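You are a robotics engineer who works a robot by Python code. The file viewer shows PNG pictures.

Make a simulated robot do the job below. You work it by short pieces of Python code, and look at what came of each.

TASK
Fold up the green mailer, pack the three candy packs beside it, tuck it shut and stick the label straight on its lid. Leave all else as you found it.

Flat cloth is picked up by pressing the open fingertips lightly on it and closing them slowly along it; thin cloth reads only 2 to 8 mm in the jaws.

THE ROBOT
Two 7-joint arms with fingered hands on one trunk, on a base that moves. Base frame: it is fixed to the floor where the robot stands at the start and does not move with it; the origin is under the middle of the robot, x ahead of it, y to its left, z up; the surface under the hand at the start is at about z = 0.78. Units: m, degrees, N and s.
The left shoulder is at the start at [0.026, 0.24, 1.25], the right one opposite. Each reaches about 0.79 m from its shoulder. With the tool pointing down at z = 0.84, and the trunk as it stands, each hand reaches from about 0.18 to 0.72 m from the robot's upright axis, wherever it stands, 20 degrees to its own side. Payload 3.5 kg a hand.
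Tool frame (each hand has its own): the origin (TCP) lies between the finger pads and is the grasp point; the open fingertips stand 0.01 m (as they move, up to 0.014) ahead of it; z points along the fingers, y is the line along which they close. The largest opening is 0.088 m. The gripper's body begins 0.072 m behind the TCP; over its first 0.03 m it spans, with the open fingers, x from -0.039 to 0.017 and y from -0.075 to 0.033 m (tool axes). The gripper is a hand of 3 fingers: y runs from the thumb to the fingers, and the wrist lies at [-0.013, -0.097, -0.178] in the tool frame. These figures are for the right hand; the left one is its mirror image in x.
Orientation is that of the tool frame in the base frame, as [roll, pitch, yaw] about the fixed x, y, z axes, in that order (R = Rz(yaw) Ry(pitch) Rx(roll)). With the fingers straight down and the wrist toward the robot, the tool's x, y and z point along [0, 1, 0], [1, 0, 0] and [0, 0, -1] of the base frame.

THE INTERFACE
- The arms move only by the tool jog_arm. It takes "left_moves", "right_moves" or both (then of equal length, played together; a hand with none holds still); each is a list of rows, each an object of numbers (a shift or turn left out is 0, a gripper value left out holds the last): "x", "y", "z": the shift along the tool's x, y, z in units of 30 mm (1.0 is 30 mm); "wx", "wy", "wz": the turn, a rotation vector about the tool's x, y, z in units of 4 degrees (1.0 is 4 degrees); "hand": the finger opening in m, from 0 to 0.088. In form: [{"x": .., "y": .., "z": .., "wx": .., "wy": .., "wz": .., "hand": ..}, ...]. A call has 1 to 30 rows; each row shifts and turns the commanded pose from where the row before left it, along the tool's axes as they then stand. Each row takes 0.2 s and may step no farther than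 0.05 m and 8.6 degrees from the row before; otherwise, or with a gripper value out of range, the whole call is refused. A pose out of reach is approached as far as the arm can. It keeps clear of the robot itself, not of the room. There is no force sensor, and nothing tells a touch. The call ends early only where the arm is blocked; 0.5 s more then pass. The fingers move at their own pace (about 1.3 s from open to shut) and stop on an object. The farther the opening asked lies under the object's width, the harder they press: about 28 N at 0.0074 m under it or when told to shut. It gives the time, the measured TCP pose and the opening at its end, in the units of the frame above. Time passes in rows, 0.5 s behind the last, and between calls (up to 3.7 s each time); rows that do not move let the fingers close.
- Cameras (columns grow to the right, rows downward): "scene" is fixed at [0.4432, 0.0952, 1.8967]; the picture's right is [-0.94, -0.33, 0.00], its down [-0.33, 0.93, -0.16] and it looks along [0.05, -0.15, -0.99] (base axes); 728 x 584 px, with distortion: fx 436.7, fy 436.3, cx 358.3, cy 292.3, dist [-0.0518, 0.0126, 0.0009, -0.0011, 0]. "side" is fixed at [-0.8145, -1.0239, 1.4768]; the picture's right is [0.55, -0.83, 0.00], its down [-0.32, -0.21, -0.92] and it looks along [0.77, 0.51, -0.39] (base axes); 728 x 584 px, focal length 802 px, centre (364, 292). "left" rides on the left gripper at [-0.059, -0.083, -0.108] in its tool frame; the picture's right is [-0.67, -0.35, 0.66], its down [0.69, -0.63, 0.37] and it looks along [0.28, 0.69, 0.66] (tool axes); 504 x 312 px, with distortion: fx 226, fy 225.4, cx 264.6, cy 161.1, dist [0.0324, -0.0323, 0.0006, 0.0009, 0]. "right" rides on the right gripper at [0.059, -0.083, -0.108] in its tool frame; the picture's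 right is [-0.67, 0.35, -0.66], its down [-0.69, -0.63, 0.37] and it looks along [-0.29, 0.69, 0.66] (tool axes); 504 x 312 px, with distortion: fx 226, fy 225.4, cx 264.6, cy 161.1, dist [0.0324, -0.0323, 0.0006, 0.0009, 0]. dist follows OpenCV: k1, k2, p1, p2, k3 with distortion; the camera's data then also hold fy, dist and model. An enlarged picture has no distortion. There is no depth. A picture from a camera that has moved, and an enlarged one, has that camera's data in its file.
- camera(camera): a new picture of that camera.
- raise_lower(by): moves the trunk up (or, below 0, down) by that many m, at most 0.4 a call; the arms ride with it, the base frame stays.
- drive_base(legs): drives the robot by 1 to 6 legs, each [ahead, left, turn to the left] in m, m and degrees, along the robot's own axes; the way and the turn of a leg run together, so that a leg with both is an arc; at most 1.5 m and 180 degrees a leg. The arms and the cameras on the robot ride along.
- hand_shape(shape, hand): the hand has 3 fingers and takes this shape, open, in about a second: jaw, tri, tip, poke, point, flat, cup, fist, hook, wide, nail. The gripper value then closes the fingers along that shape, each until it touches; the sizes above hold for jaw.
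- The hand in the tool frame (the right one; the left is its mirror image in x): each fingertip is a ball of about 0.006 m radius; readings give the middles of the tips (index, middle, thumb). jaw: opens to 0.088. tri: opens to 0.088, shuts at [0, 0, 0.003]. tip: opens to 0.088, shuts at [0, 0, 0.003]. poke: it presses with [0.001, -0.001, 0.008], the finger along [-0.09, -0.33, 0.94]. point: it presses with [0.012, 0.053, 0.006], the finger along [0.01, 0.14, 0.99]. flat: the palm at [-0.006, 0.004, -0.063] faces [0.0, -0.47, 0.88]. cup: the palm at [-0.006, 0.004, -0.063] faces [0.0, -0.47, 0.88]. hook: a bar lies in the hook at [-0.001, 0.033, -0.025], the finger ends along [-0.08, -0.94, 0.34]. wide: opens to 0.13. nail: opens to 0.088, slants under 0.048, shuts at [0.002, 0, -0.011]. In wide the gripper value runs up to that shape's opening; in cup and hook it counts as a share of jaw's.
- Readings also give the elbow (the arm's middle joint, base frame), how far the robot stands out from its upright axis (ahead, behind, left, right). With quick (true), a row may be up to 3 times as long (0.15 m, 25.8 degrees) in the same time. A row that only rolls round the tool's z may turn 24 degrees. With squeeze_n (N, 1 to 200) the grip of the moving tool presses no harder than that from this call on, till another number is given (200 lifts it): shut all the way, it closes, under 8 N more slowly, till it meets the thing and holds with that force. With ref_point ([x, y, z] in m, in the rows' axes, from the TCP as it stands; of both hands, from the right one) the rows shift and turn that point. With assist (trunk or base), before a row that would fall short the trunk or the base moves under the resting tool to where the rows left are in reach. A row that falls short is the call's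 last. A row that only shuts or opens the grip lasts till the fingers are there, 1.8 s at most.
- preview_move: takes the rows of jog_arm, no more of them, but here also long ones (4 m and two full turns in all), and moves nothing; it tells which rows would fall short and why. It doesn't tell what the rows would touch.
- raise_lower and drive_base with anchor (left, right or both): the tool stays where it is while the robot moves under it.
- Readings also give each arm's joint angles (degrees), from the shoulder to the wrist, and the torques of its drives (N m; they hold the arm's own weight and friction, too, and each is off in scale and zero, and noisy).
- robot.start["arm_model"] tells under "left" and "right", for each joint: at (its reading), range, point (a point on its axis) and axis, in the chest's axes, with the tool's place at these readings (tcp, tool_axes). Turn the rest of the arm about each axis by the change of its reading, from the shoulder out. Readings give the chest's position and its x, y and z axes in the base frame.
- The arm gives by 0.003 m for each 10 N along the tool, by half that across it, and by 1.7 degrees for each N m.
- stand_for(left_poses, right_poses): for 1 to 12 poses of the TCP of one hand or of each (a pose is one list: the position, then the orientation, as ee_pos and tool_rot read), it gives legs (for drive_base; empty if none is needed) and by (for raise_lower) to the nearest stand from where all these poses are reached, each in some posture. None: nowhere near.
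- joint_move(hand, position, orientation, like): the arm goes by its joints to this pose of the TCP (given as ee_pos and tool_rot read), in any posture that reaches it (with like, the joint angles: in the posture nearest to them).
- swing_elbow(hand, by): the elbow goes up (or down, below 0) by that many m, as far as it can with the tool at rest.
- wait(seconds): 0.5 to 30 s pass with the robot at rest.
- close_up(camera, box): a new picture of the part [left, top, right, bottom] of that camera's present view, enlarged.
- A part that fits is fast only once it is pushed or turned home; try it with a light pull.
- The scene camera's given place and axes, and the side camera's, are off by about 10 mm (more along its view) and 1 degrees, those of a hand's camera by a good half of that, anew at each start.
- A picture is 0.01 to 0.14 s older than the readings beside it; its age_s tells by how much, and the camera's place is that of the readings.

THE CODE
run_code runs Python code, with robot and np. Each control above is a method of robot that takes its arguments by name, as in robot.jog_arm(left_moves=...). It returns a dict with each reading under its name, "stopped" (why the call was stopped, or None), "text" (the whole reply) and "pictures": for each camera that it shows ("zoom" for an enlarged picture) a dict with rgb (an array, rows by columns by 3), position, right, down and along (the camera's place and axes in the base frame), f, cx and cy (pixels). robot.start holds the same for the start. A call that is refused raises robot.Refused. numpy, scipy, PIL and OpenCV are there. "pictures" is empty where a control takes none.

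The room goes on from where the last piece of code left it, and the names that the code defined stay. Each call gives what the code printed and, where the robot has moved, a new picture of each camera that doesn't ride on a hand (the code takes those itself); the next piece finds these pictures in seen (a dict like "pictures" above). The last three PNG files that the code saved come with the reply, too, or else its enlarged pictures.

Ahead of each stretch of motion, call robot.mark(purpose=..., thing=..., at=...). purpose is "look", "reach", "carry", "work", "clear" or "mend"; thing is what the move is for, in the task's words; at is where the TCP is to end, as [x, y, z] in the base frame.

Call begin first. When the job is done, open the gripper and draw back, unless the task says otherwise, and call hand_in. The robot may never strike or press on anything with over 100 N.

Request:
begin()

```text
The code runs in /workdir/runs/start0.
time_s: 0.0
left_ee_pos: [0.4028, 0.3267, 0.9832]
left_tool_rot: [-179.9, -0.1, 90.1]
left_gripper_width: 0.0878
left_shape: jaw
left_fingertips: [[-0.0053, 0.0485, 0.0019], [0.0093, 0.0499, 0.0032], [0.0002, -0.0504, 0.0013]]
left_joint angles: [5.8, 41.2, 2.7, 128.6, 68.3, -107.7, 58.3]
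left_joint torques: [6.24, 5.86, 3.49, 3.02, -0.05, 0.2, 0.01]
left_elbow: [0.0706, 0.4365, 1.0265]
right_ee_pos: [0.4522, -0.1184, 0.9848]
right_tool_rot: [-179.8, 0.1, 90.0]
right_gripper_width: 0.0878
right_shape: jaw
right_fingertips: [[0.0046, 0.0491, 0.0025], [-0.0094, 0.0502, 0.0025], [0.0001, -0.0497, 0.0009]]
right_joint angles: [21.3, -8.3, -9.1, 118.4, 29.9, -125.2, 52.9]
right_joint torques: [8.71, -2.57, -0.24, 3.42, -0.03, 0.05, 0.1]
right_elbow: [0.1408, -0.1825, 0.9766]
trunk travel left (down, up): [-0.325, 0.129]
robot x, y, heading: [-0.0015, -0.0044, 0.2]
stands out: [0.516, 0.23, 0.515, 0.305]
chest position: [-0.0149, 0.002, 1.2516]
chest axes: [[0.9989, -0.0001, -0.0473], [0.0, 1.0, -0.0011], [0.0473, 0.0011, 0.9989]]
at 0 s; pictures: scene, side
```

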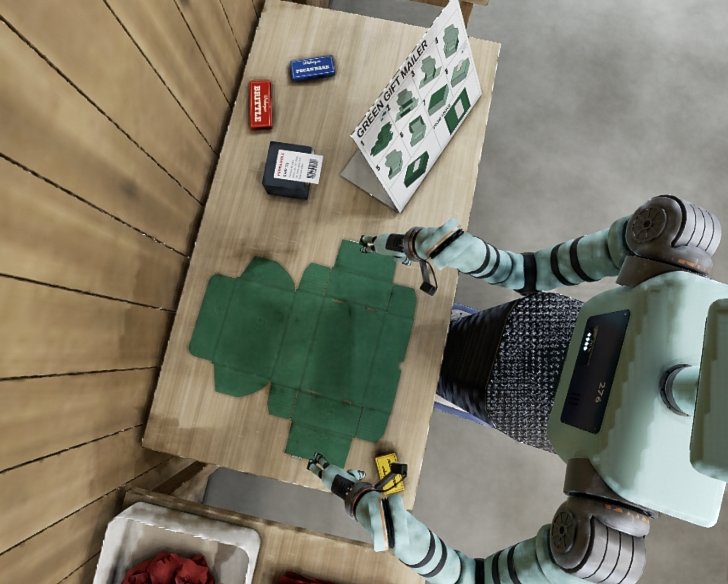

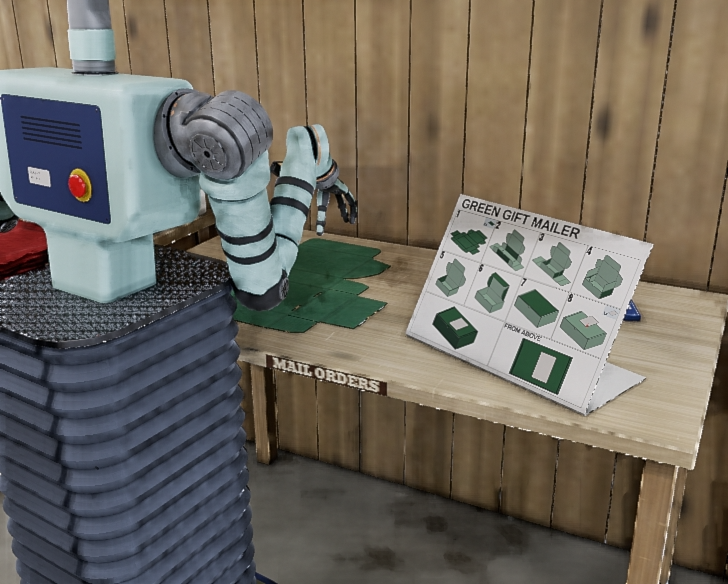

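```python
from PIL import Image
import cv2, json
def save(p,name,scale=1):
    im=Image.fromarray(p['rgb'] if isinstance(p,dict) else p)
    if scale!=1: im=im.resize((int(im.width*scale),int(im.height*scale)),Image.LANCZOS)
    im.save(name)
print(robot.start.keys())
r=robot.close_up(camera='side',box=[400,185,660,420]); save(r['pictures']['zoom'],'card.png')
print({k:v for k,v in r['pictures']['zoom'].items() if k!='rgb'}, r['pictures']['zoom']['rgb'].shape)
r=robot.close_up(camera='scene',box=[170,220,440,480]); save(r['pictures']['zoom'],'blank.png'); Zblank=r['pictures']['zoom']
r=robot.close_up(camera='scene',box=[230,30,400,220]); save(r['pictures']['zoom'],'label.png'); Zlabel=r['pictures']['zoom']
print(json.dumps(robot.start['arm_model'],default=str))
```

```text
dict_keys(['stopped', 'text', 'time_s', 'left_ee_pos', 'left_tool_rot', 'left_gripper_width', 'left_shape', 'left_fingertips', 'left_joint angles', 'left_joint torques', 'left_elbow', 'right_ee_pos', 'right_tool_rot', 'right_gripper_width', 'right_shape', 'right_fingertips', 'right_joint angles', 'right_joint torques', 'right_elbow', 'trunk travel left (down, up)', 'robot x, y, heading', 'stands out', 'chest position', 'chest axes', 'pictures', 'arm_model'])
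{'position': array([-0.8145, -1.0239,  1.4768]), 'right': array([ 0.5528, -0.8333,  0.    ]), 'down': array([-0.3242, -0.215 , -0.9212]), 'along': array([ 0.7677,  0.5092, -0.389 ]), 'f': 1993.7, 'cx': -48.5, 'cy': 265.9, 'age_s': 0.035} (584, 728, 3)
{"left": {"at": [5.75, 41.21, 2.72, 128.63, 68.3, -107.71, 58.34], "range": [[-66.0, 170.0], [-23.0, 147.0], [-147.0, 147.0], [2.0, 144.0], [-164.0, 164.0], [-164.0, 164.0], [-172.0, 172.0]], "point": [[0.0381, 0.1716, 0.0013], [0.0401, 0.239, 0.0015], [0.0484, 0.2985, -0.066], [0.0966, 0.4374, -0.2198], [0.1821, 0.4152, -0.1825], [0.3215, 0.3362, -0.0723], [0.3567, 0.3363, -0.1146]], "axis": [[0.0005, -0.955, -0.2966], [0.9948, -0.0297, 0.0972], [-0.0926, -0.6583, 0.747], [0.089, -0.7527, -0.6523], [-0.7169, 0.4062, -0.5666], [-0.8864, -0.4546, -0.0872], [-0.6393, -0.0012, 0.769]], "slides": [false, false, false, false, false, false, false], "tcp": [0.4268, 0.3238, -0.2453], "tool_axes": [[-0.0003, 1.0, 0.0013], [0.9989, 0.0003, 0.0477], [0.0477, 0.0014, -0.9989]]}, "right": {"at": [21.29, -8.32, -9.12, 118.37, 29.88, -125.19, 52.91], "range": [[-66.0, 170.0], [-23.0, 147.0], [-147.0, 147.0], [2.0, 144.0], [-164.0, 164.0], [-164.0, 164.0], [-172.0, 172.0]], "point": [[0.0381, -0.1744, 0.0009], [0.0453, -0.2414, 0.0022], [0.075, -0.2266, -0.0818], [0.1702, -0.1845, -0.2674], [0.2486, -0.1628, -0.2165], [0.3712, -0.1333, -0.0685], [0.4064, -0.1333, -0.1108]], "axis": [[-0.0004, -0.9557, 0.2945], [-0.9313, -0.1069, -0.3483], [0.329, 0.1639, -0.93], [0.3022, -0.9513, -0.0608], [0.6309, 0.1518, 0.7609], [0.8508, -0.5225, 0.0563], [0.6391, 0.0006, -0.7691]], "slides": [false, false, false, false, false, false, false], "tcp": [0.4765, -0.1205, -0.2416], "tool_axes": [[0.0003, 1.0, 0.001], [0.9989, -0.0003, 0.0476], [0.0476, 0.001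, -0.9989]]}}
at 0 s; pictures: card.png, blank.png, label.png
```

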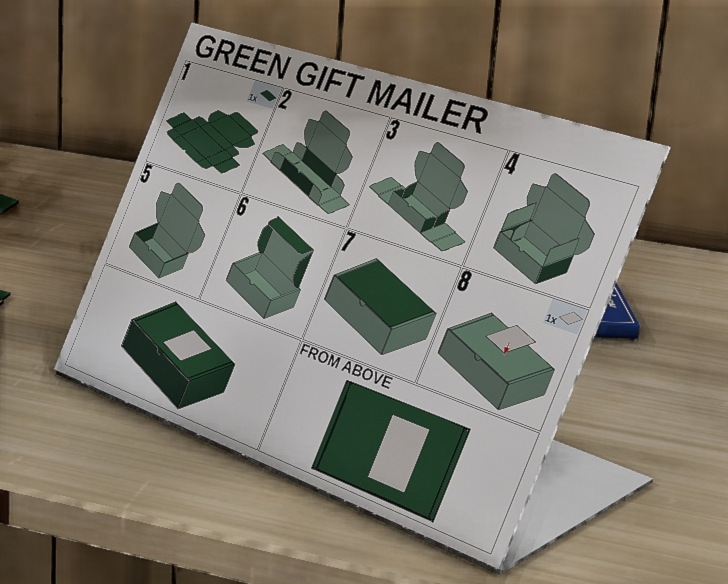

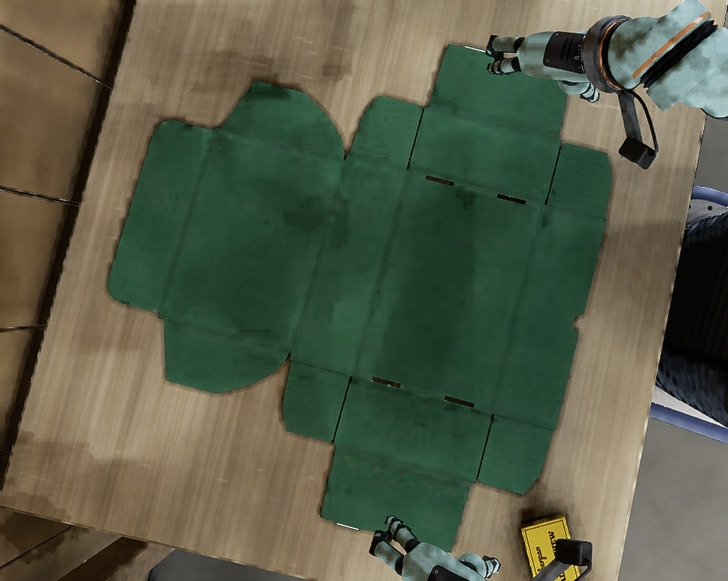

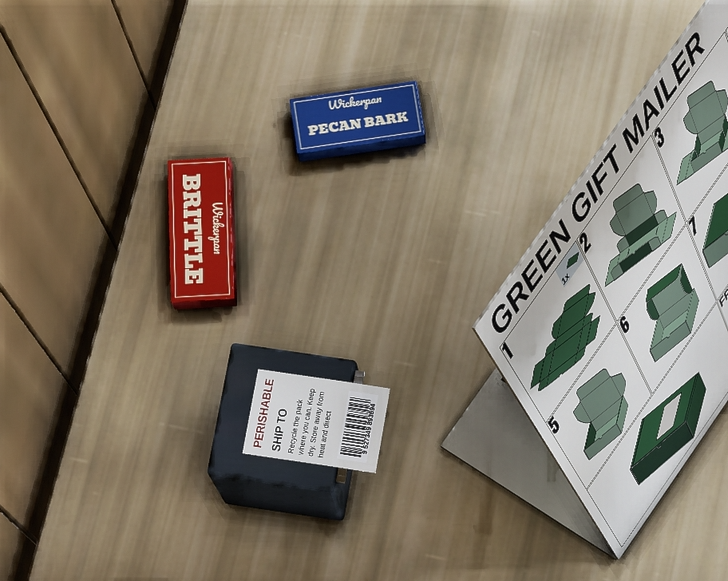

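```python
r=robot.close_up(camera='side',box=[445,205,565,301]); save(r['pictures']['zoom'],'c1.png',1.5)
r=robot.close_up(camera='side',box=[520,225,640,321]); save(r['pictures']['zoom'],'c2.png',1.5)
r=robot.close_up(camera='side',box=[420,255,560,367]); save(r['pictures']['zoom'],'c3.png',1.5)
```

```text
at 0 s; pictures: c1.png, c2.png, c3.png
```

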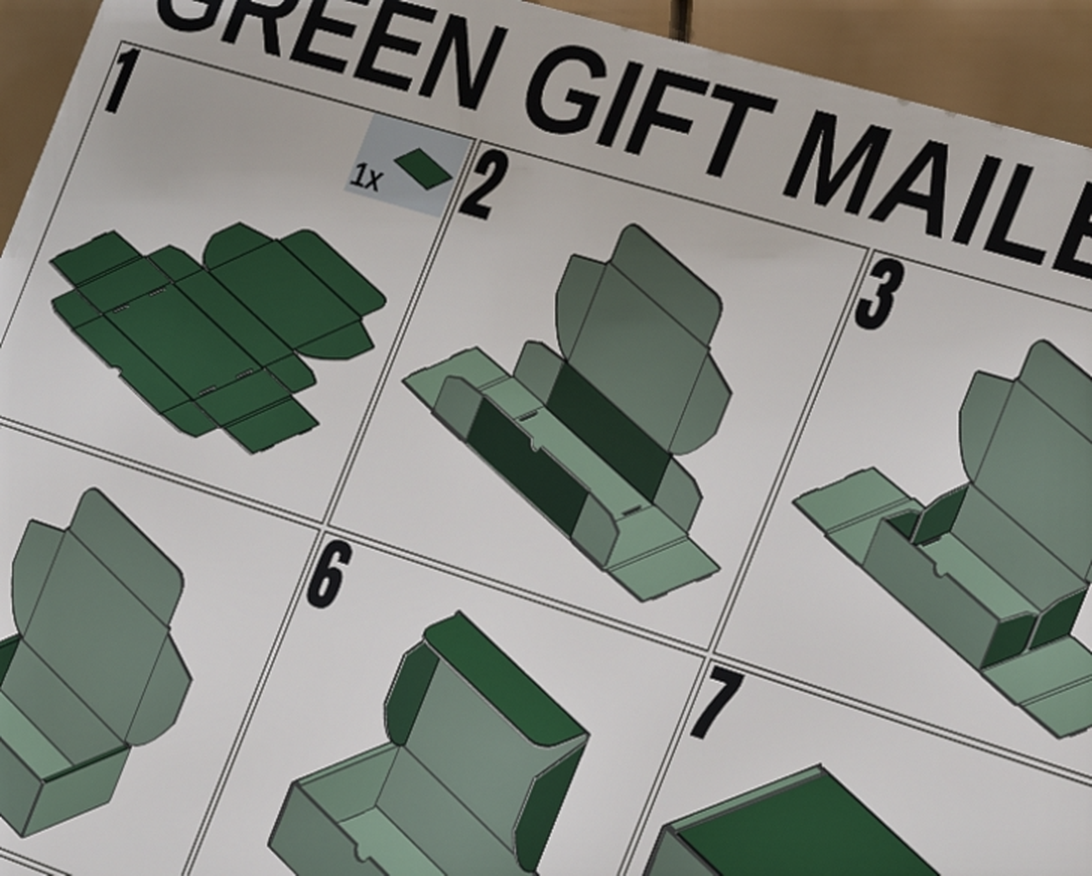

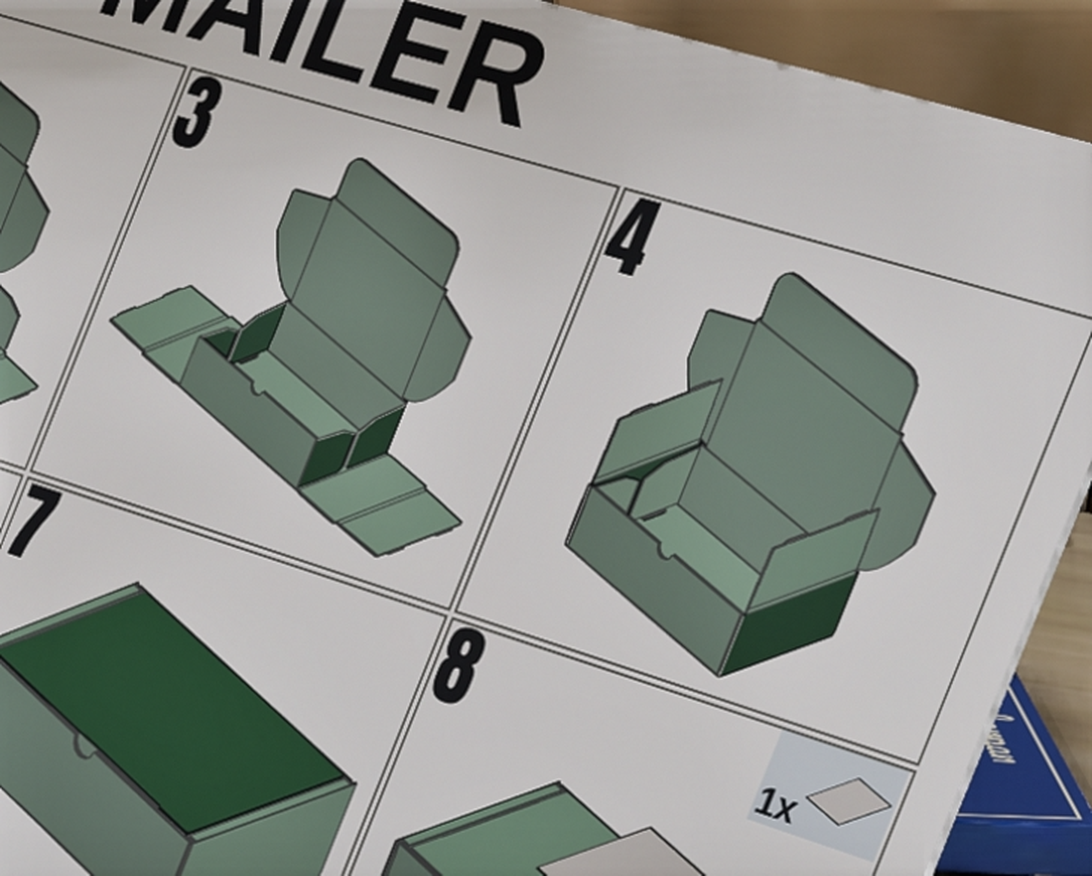

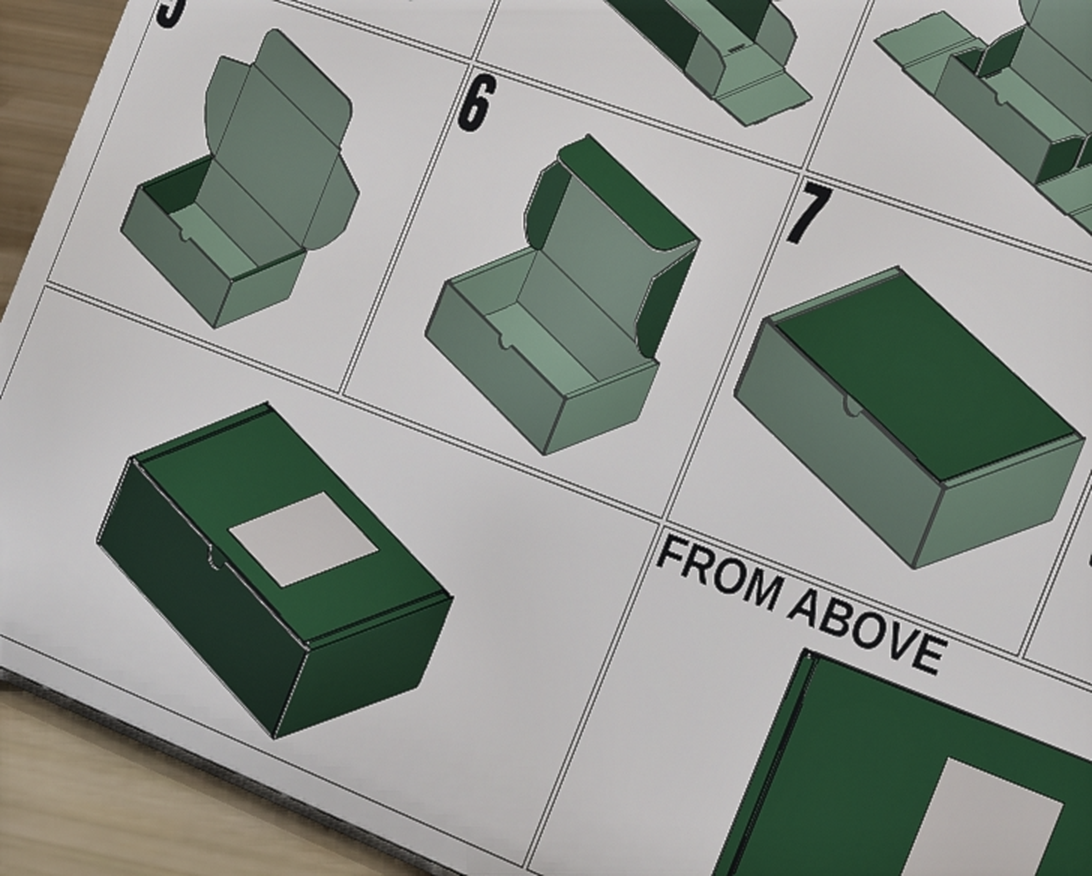

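```python
r=robot.close_up(camera='side',box=[495,285,625,410]); save(r['pictures']['zoom'],'c4.png',1.5)
r=robot.camera(camera='left'); PL0=r['pictures']['left']; save(PL0,'l.png',2)
r=robot.camera(camera='right'); PR0=r['pictures']['right']; save(PR0,'r.png',2)
print({k:v for k,v in PL0.items() if k!='rgb'})
print({k:v for k,v in robot.start['pictures']['scene'].items() if k!='rgb'})
```

```text
{'position': array([0.3181, 0.2668, 1.0919]), 'right': array([-0.3491, -0.6708, -0.6543]), 'down': array([-0.6297,  0.685 , -0.3663]), 'along': array([ 0.694 ,  0.2842, -0.6616]), 'f': 226.0, 'cx': 264.6, 'cy': 161.1, 'fy': 225.4, 'dist': array([ 0.0324, -0.0323,  0.0006,  0.0009,  0.    ]), 'model': 'radial', 'age_s': 0.037}
{'position': array([0.4432, 0.0952, 1.8967]), 'right': array([-0.944 , -0.3298,  0.    ]), 'down': array([-0.3258,  0.9326, -0.1555]), 'along': array([ 0.0513, -0.1468, -0.9878]), 'f': 436.7, 'cx': 358.3, 'cy': 292.3, 'fy': 436.3, 'dist': array([-0.0518,  0.0126,  0.0009, -0.0011,  0.    ]), 'model': 'radial', 'age_s': 0.041}
at 0 s; pictures: c4.png, l.png, r.png
```

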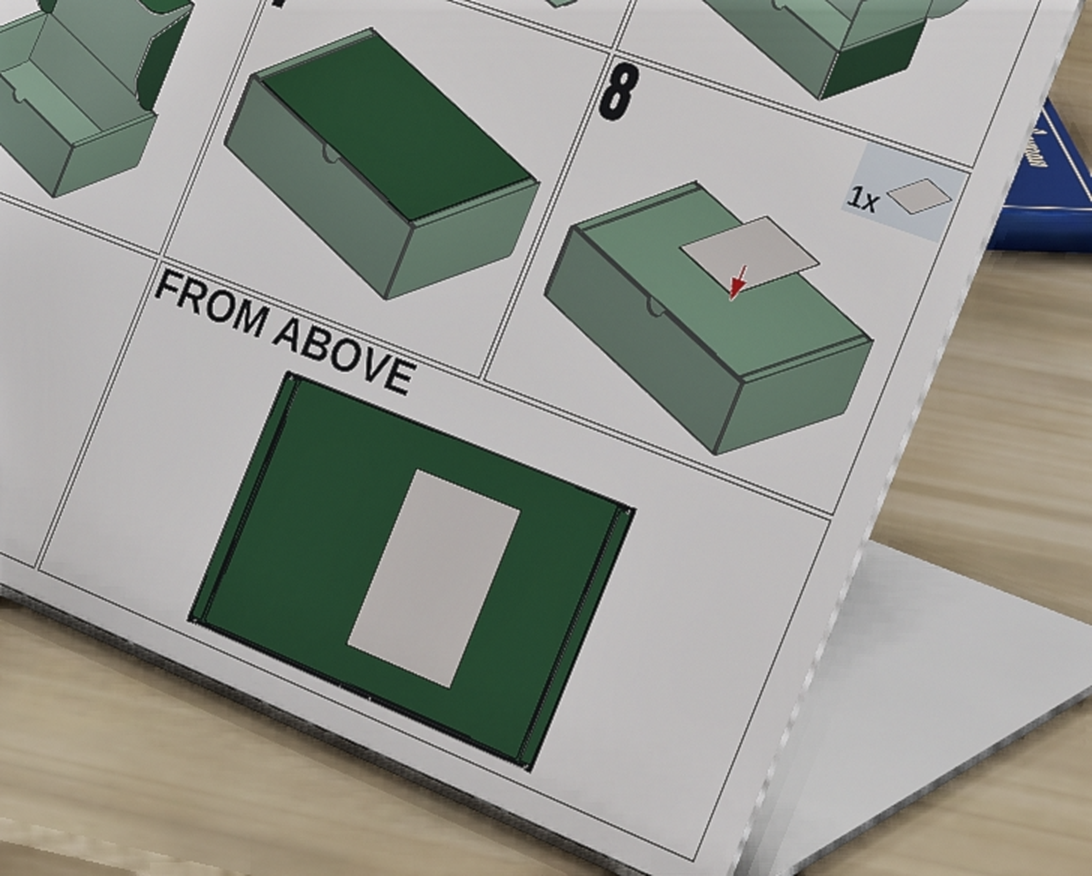

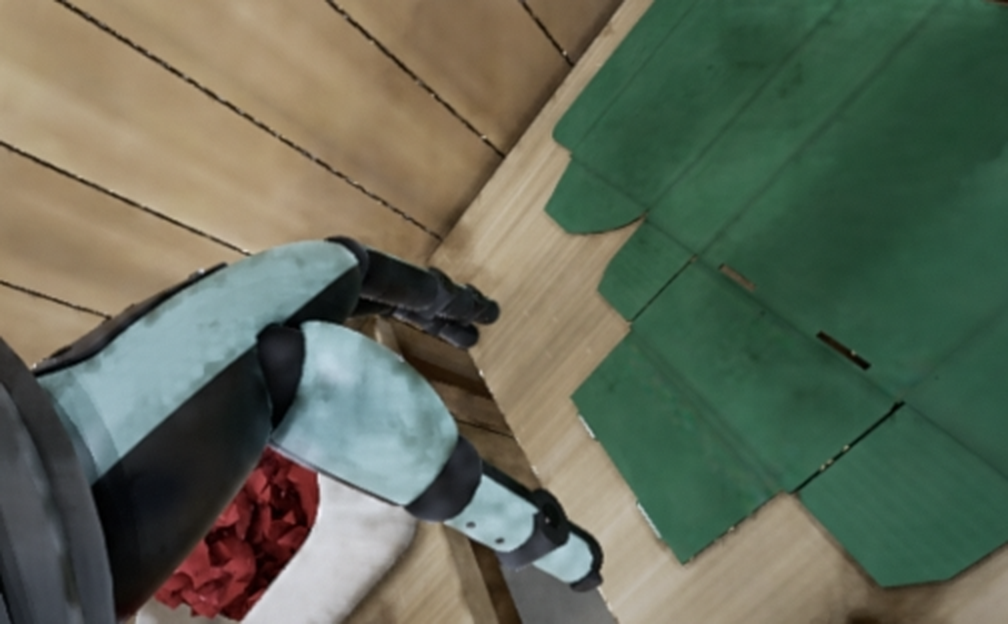

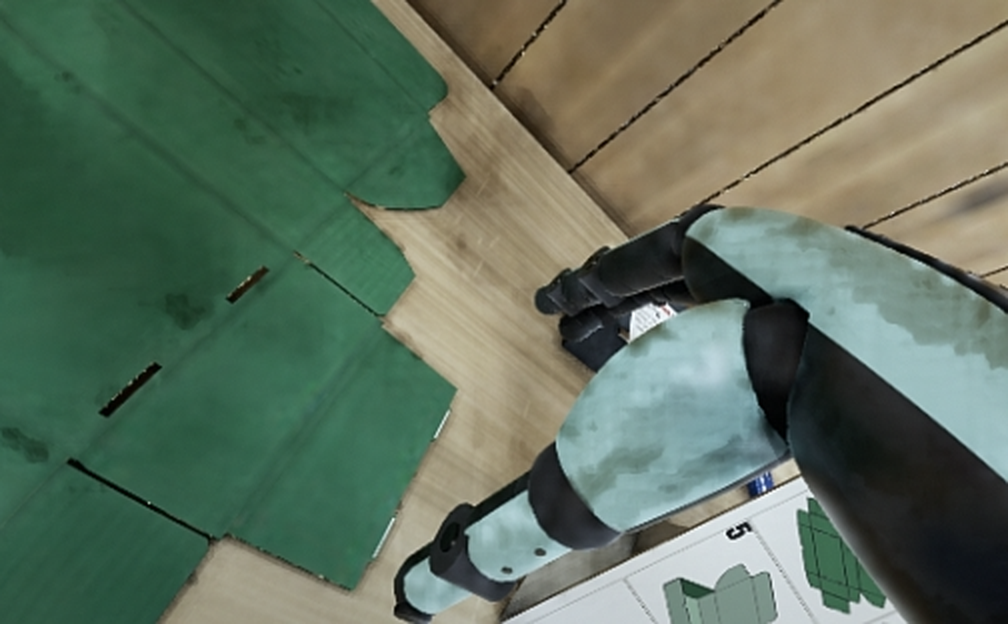

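```python
from scipy.spatial.transform import Rotation as Rot
from PIL import ImageDraw
def camR(p): return np.array([p['right'],p['down'],p['along']],float)
def Kof(p): return np.array([[p['f'],0,p['cx']],[0,p.get('fy',p['f']),p['cy']],[0,0,1.]])
def distof(p):
    d=p.get('dist',None)
    return np.zeros(5) if d is None else np.array(d,float)
def proj(p,X):
    X=np.atleast_2d(np.array(X,float))
    c=(X-np.array(p['position']))@camR(p).T
    x=c[:,0]/c[:,2]; y=c[:,1]/c[:,2]
    k1,k2,p1,p2,k3=distof(p)
    r2=x*x+y*y; ra=1+k1*r2+k2*r2*r2+k3*r2**3
    xd=x*ra+2*p1*x*y+p2*(r2+2*x*x); yd=y*ra+p1*(r2+2*y*y)+2*p2*x*y
    uv=np.stack([p['f']*xd+p['cx'],p.get('fy',p['f'])*yd+p['cy']],1)
    uv[(c[:,2]<=0.005)|(r2>2.6)]=-1e4
    return uv
def ray(p,uv):
    uv=np.atleast_2d(np.array(uv,float))
    n=cv2.undistortPointsIter(uv.reshape(-1,1,2),Kof(p),distof(p),None,None,(cv2.TERM_CRITERIA_COUNT|cv2.TERM_CRITERIA_EPS,50,1e-9)).reshape(-1,2)
    d=np.c_[n,np.ones(len(n))]@camR(p)
    return d/np.linalg.norm(d,axis=1,keepdims=True)
def onz(p,uv,z):
    d=ray(p,uv); o=np.array(p['position'])
    return o+d*((z-o[2])/d[:,2])[:,None]
def rect(p,x0,x1,y0,y1,z,res=0.0006,grid=0.05):
    # top view: up=+x, left=+y
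    xs=np.arange(x1,x0,-res); ys=np.arange(y1,y0,-res)
    XX,YY=np.meshgrid(xs,ys,indexing='ij')
    uv=proj(p,np.c_[XX.ravel(),YY.ravel(),np.full(XX.size,z)]).astype(np.float32)
    im=cv2.remap(p['rgb'],uv[:,0].reshape(XX.shape),uv[:,1].reshape(XX.shape),cv2.INTER_CUBIC)
    im=Image.fromarray(im); d=ImageDraw.Draw(im)
    if grid:
        for x in np.arange(np.ceil(x0/grid)*grid,x1,grid):
            for y in np.arange(np.ceil(y0/grid)*grid,y1,grid):
                u=(y1-y)/res; v=(x1-x)/res
                d.line([u-3,v,u+3,v],fill=(255,255,0)); d.line([u,v-3,u,v+3],fill=(255,255,0))
            d.text((2,(x1-x)/res-5),'%.2f'%x,fill=(255,0,0))
        for y in np.arange(np.ceil(y0/grid)*grid,y1,grid): d.text(((y1-y)/res-10,2),'%.2f'%y,fill=(255,0,0))
    return im
rect(Zblank,0.2,0.9,-0.2,0.45,0.78).save('a.png')
rect(PL0,0.2,0.9,-0.2,0.45,0.78).save('b.png')
rect(PR0,0.2,0.9,-0.2,0.45,0.78).save('c.png')
```

```text
at 0 s; pictures: a.png, b.png, c.png
```

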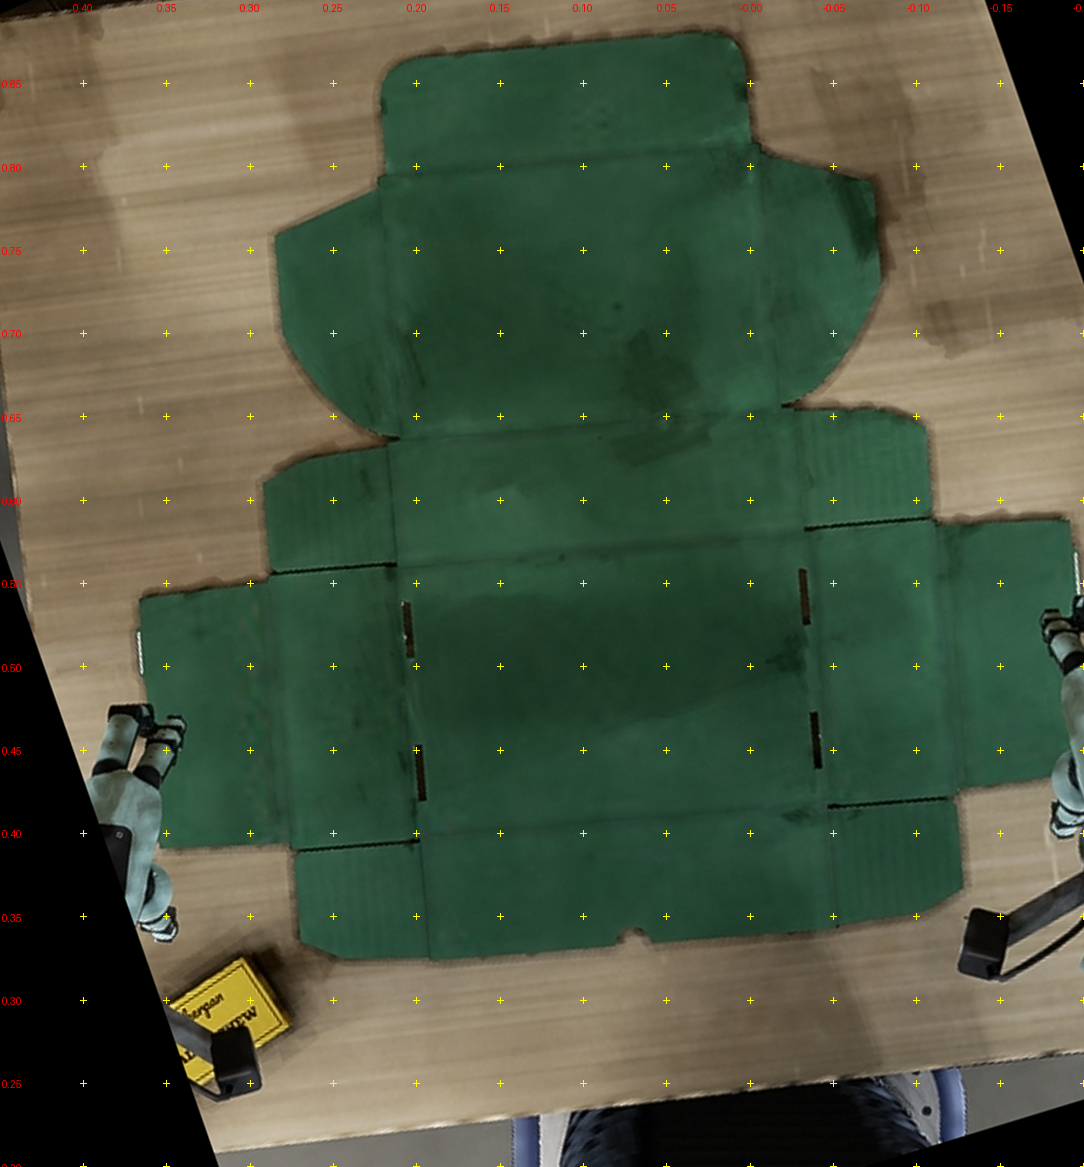

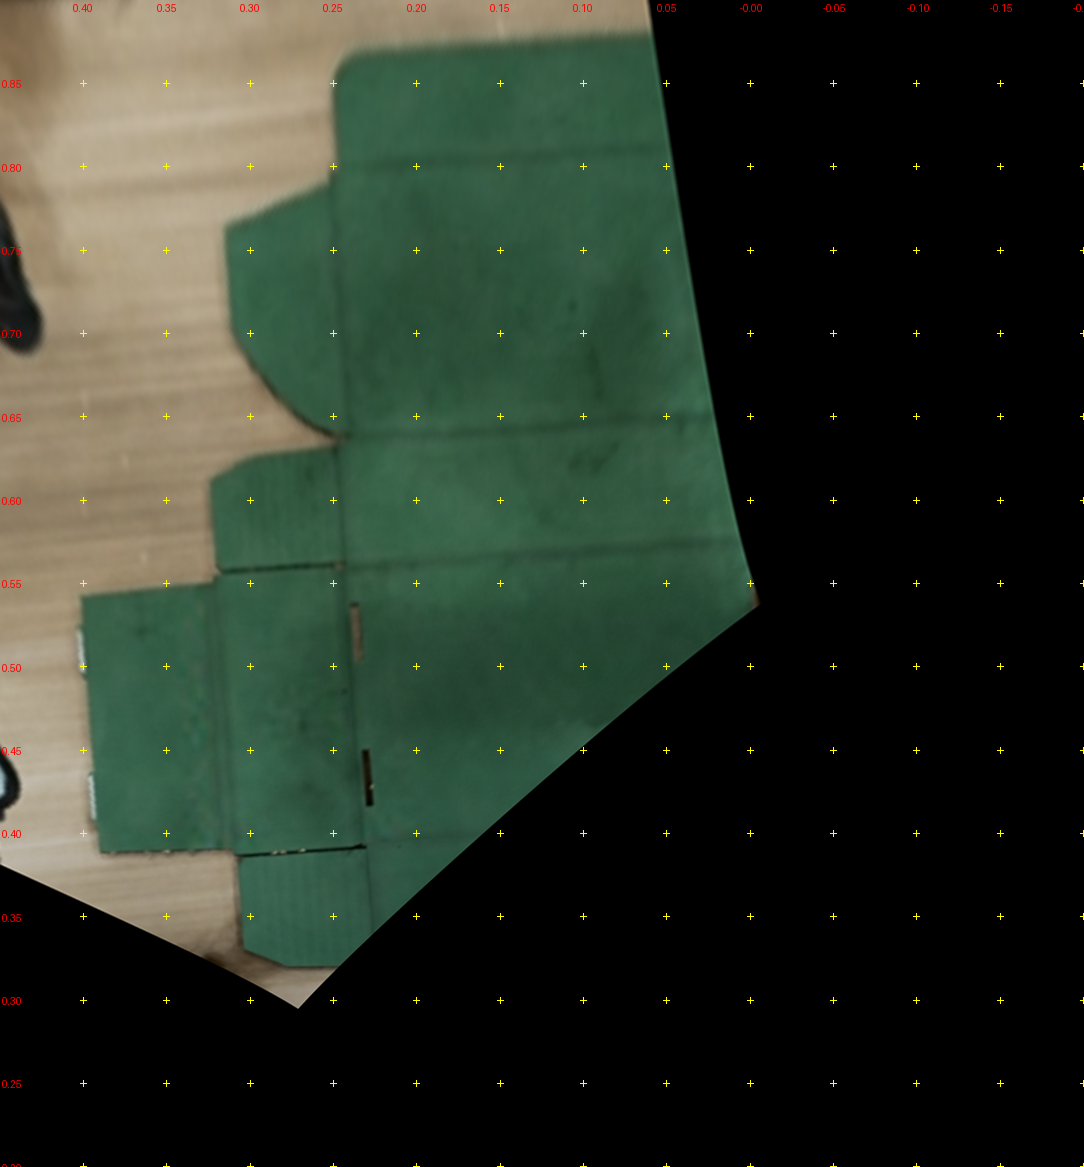

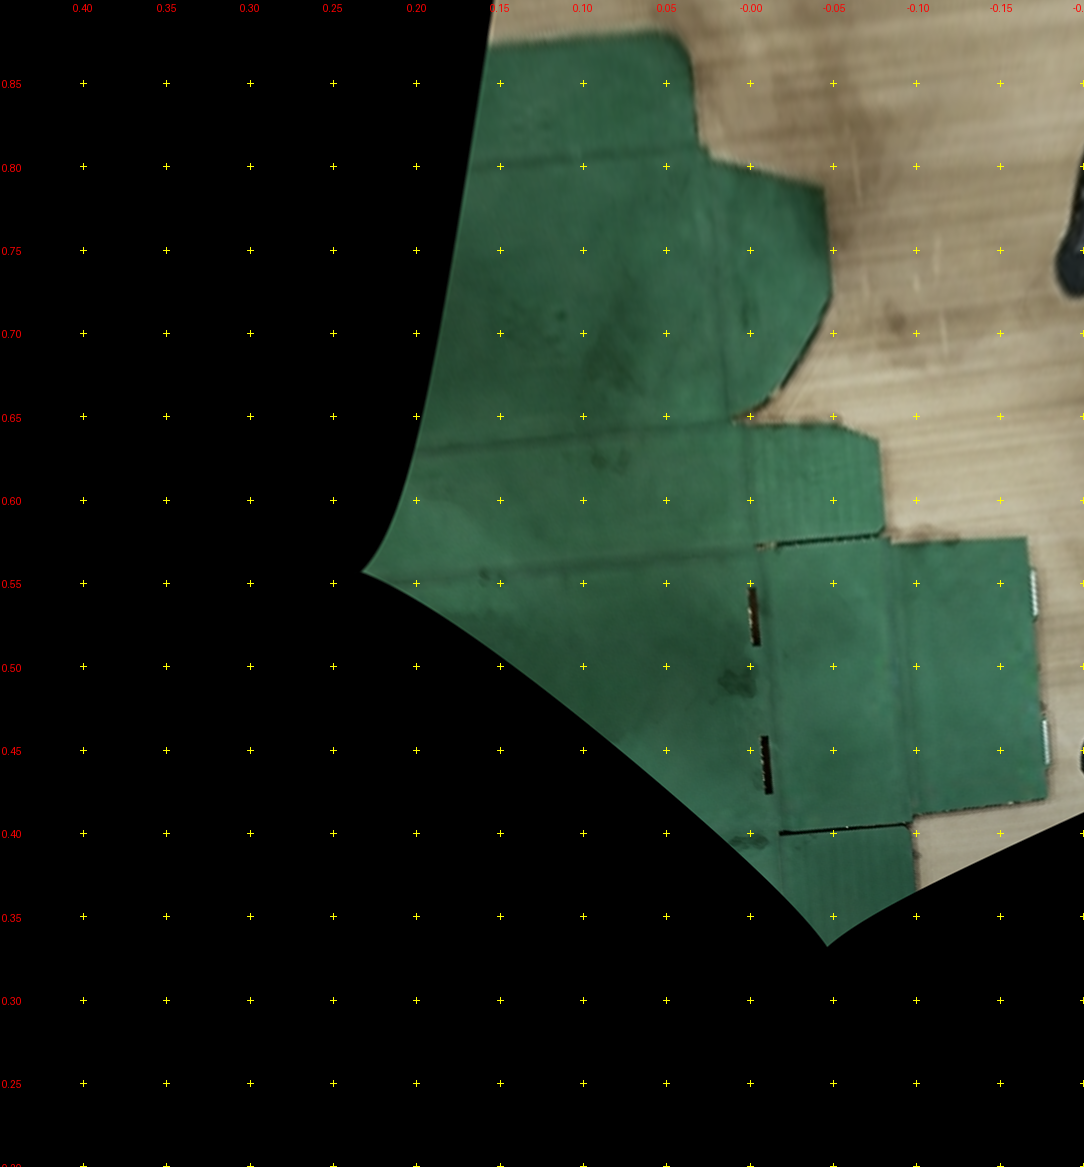

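```python
r=robot.close_up(camera='side',box=[220,200,400,344]); Zs=r['pictures']['zoom']; save(Zs,'a.png',1.5)
r=robot.close_up(camera='scene',box=[330,200,452,298]); ZR=r['pictures']['zoom']
r=robot.close_up(camera='scene',box=[290,430,412,528]); ZL=r['pictures']['zoom']
def Rof(rpy): return Rot.from_euler('xyz',rpy,degrees=True).as_matrix()
def tips(r,h):
    return np.array(r[h+'_ee_pos'])+np.array(r[h+'_fingertips'])@Rof(r[h+'_tool_rot']).T
def mark(p,X,name,scale=1.5,col=(255,0,0)):
    im=Image.fromarray(p['rgb']).resize((int(p['rgb'].shape[1]*scale),int(p['rgb'].shape[0]*scale)),Image.LANCZOS); d=ImageDraw.Draw(im)
    for u,v in (proj(p,X)+0.5)*scale:
        d.ellipse([u-4,v-4,u+4,v+4],outline=col)
    im.save(name)
S=robot.start
mark(ZR,tips(S,'right'),'b.png'); mark(ZL,tips(S,'left'),'c.png')
print(tips(S,'right'),tips(S,'left'))
```

```text
[[ 0.50129097 -0.11380467  0.9821206 ]
 [ 0.50239097 -0.12780465  0.98214119]
 [ 0.40249716 -0.11830127  0.98407332]] [[0.45130578 0.32148812 0.98120611]
 [0.45267802 0.33609279 0.97992915]
 [0.35239753 0.32681415 0.98198832]]
at 0 s; pictures: a.png, b.png, c.png
```

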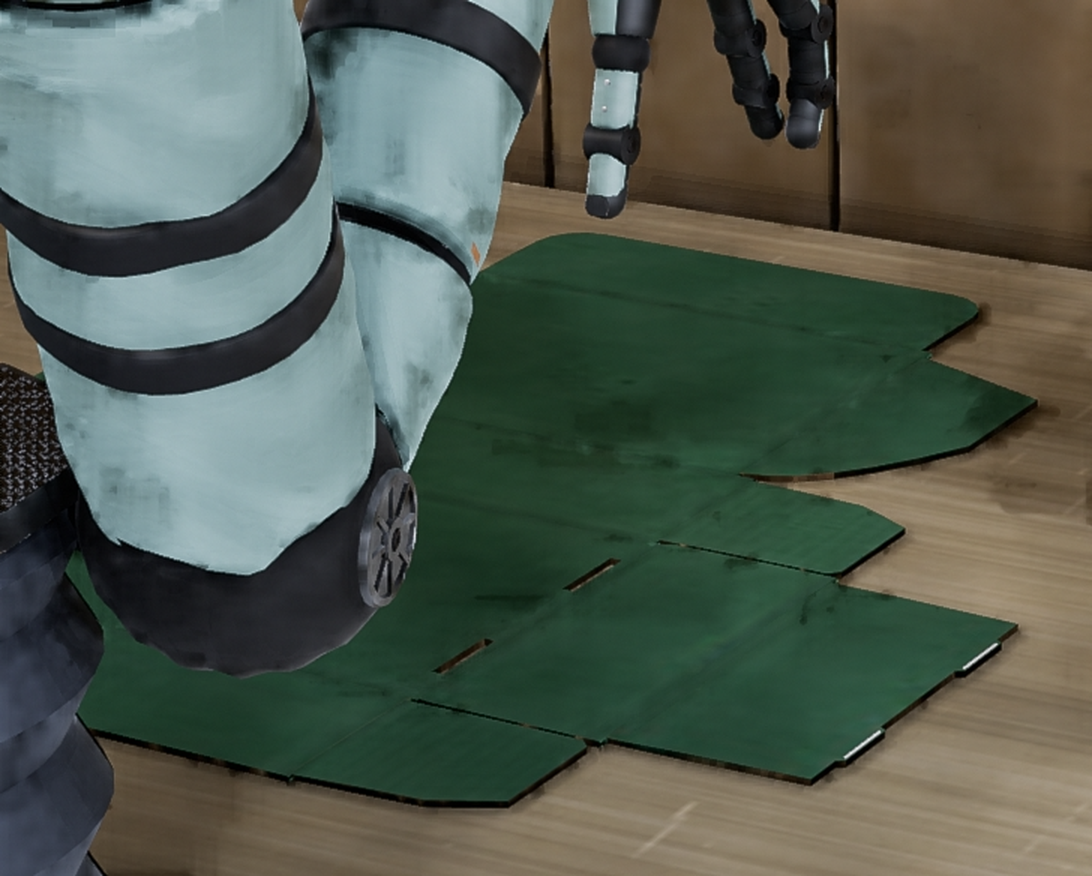

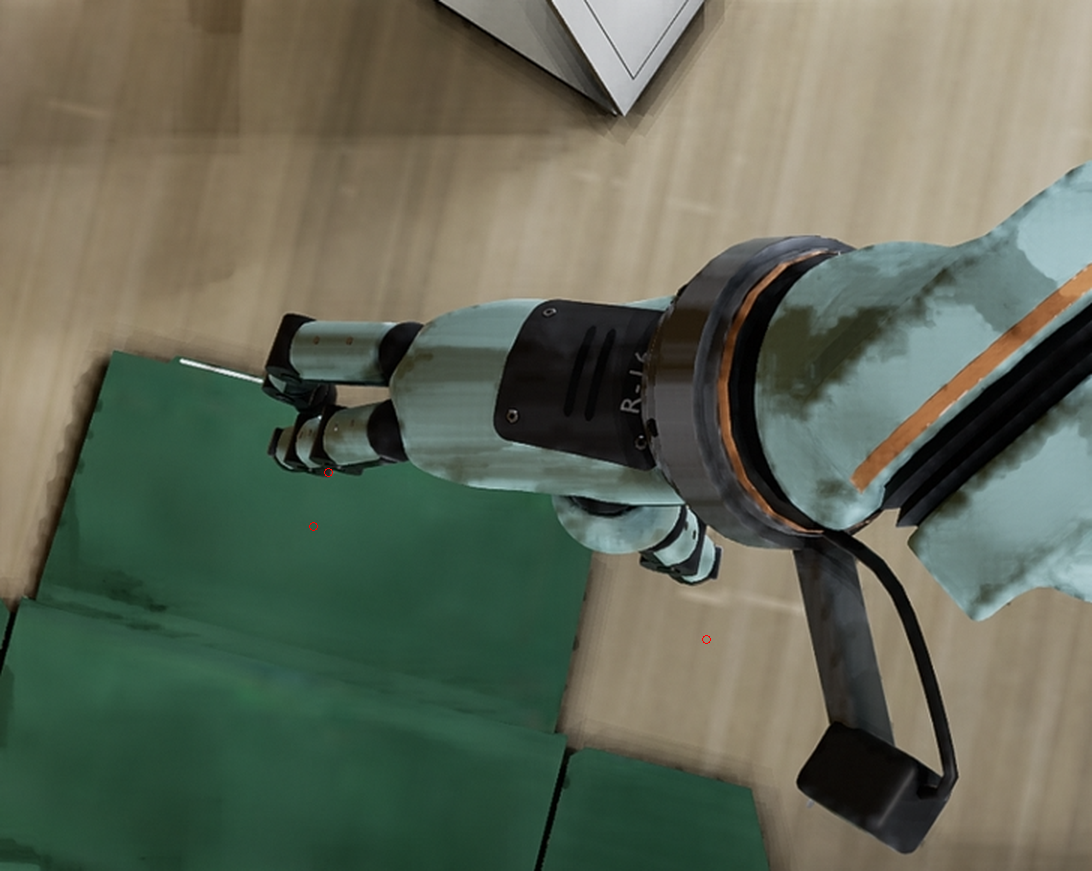

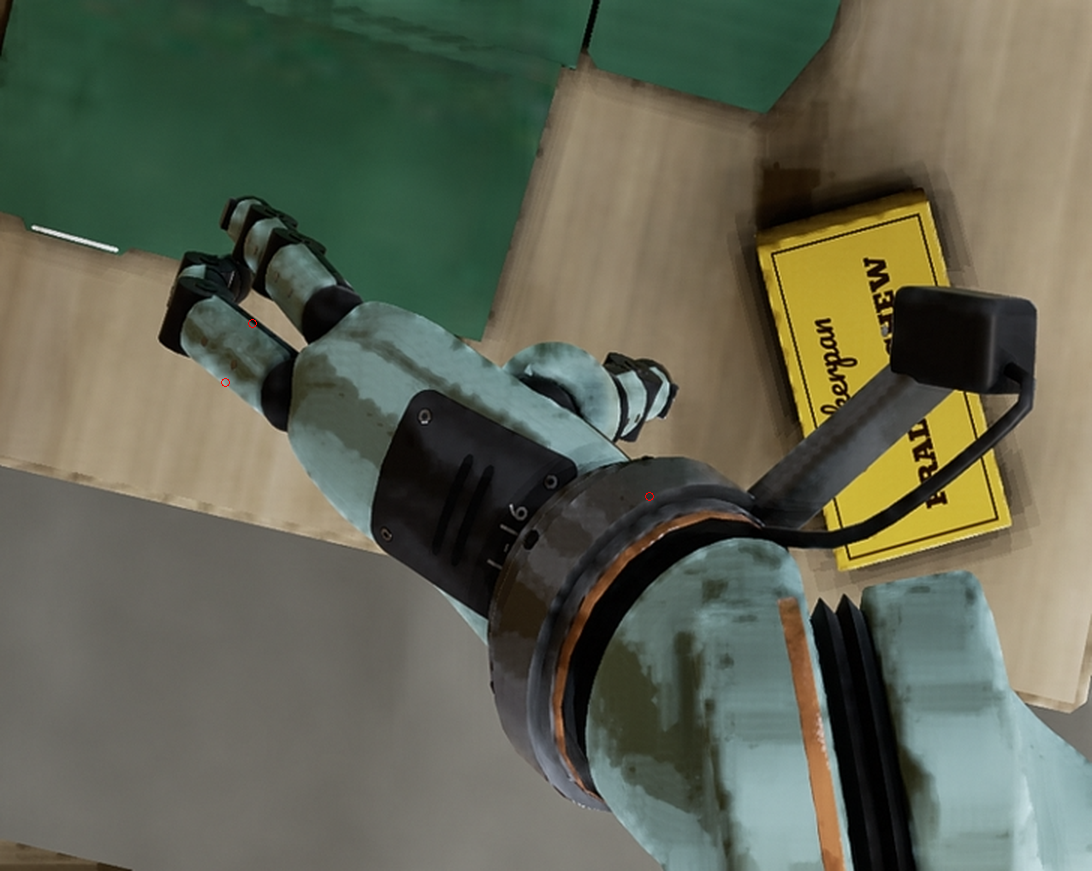

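```python
r=robot.close_up(camera='side',box=[270,265,392,345]); Zs1=r['pictures']['zoom']; save(Zs1,'a.png',2)
r=robot.close_up(camera='side',box=[290,225,412,305]); Zs2=r['pictures']['zoom']; save(Zs2,'b.png',2)
r=robot.close_up(camera='right',box=[90,130,260,312]); ZR1=r['pictures']['zoom']; save(ZR1,'c.png',2)
```

```text
at 0 s; pictures: a.png, b.png, c.png
```

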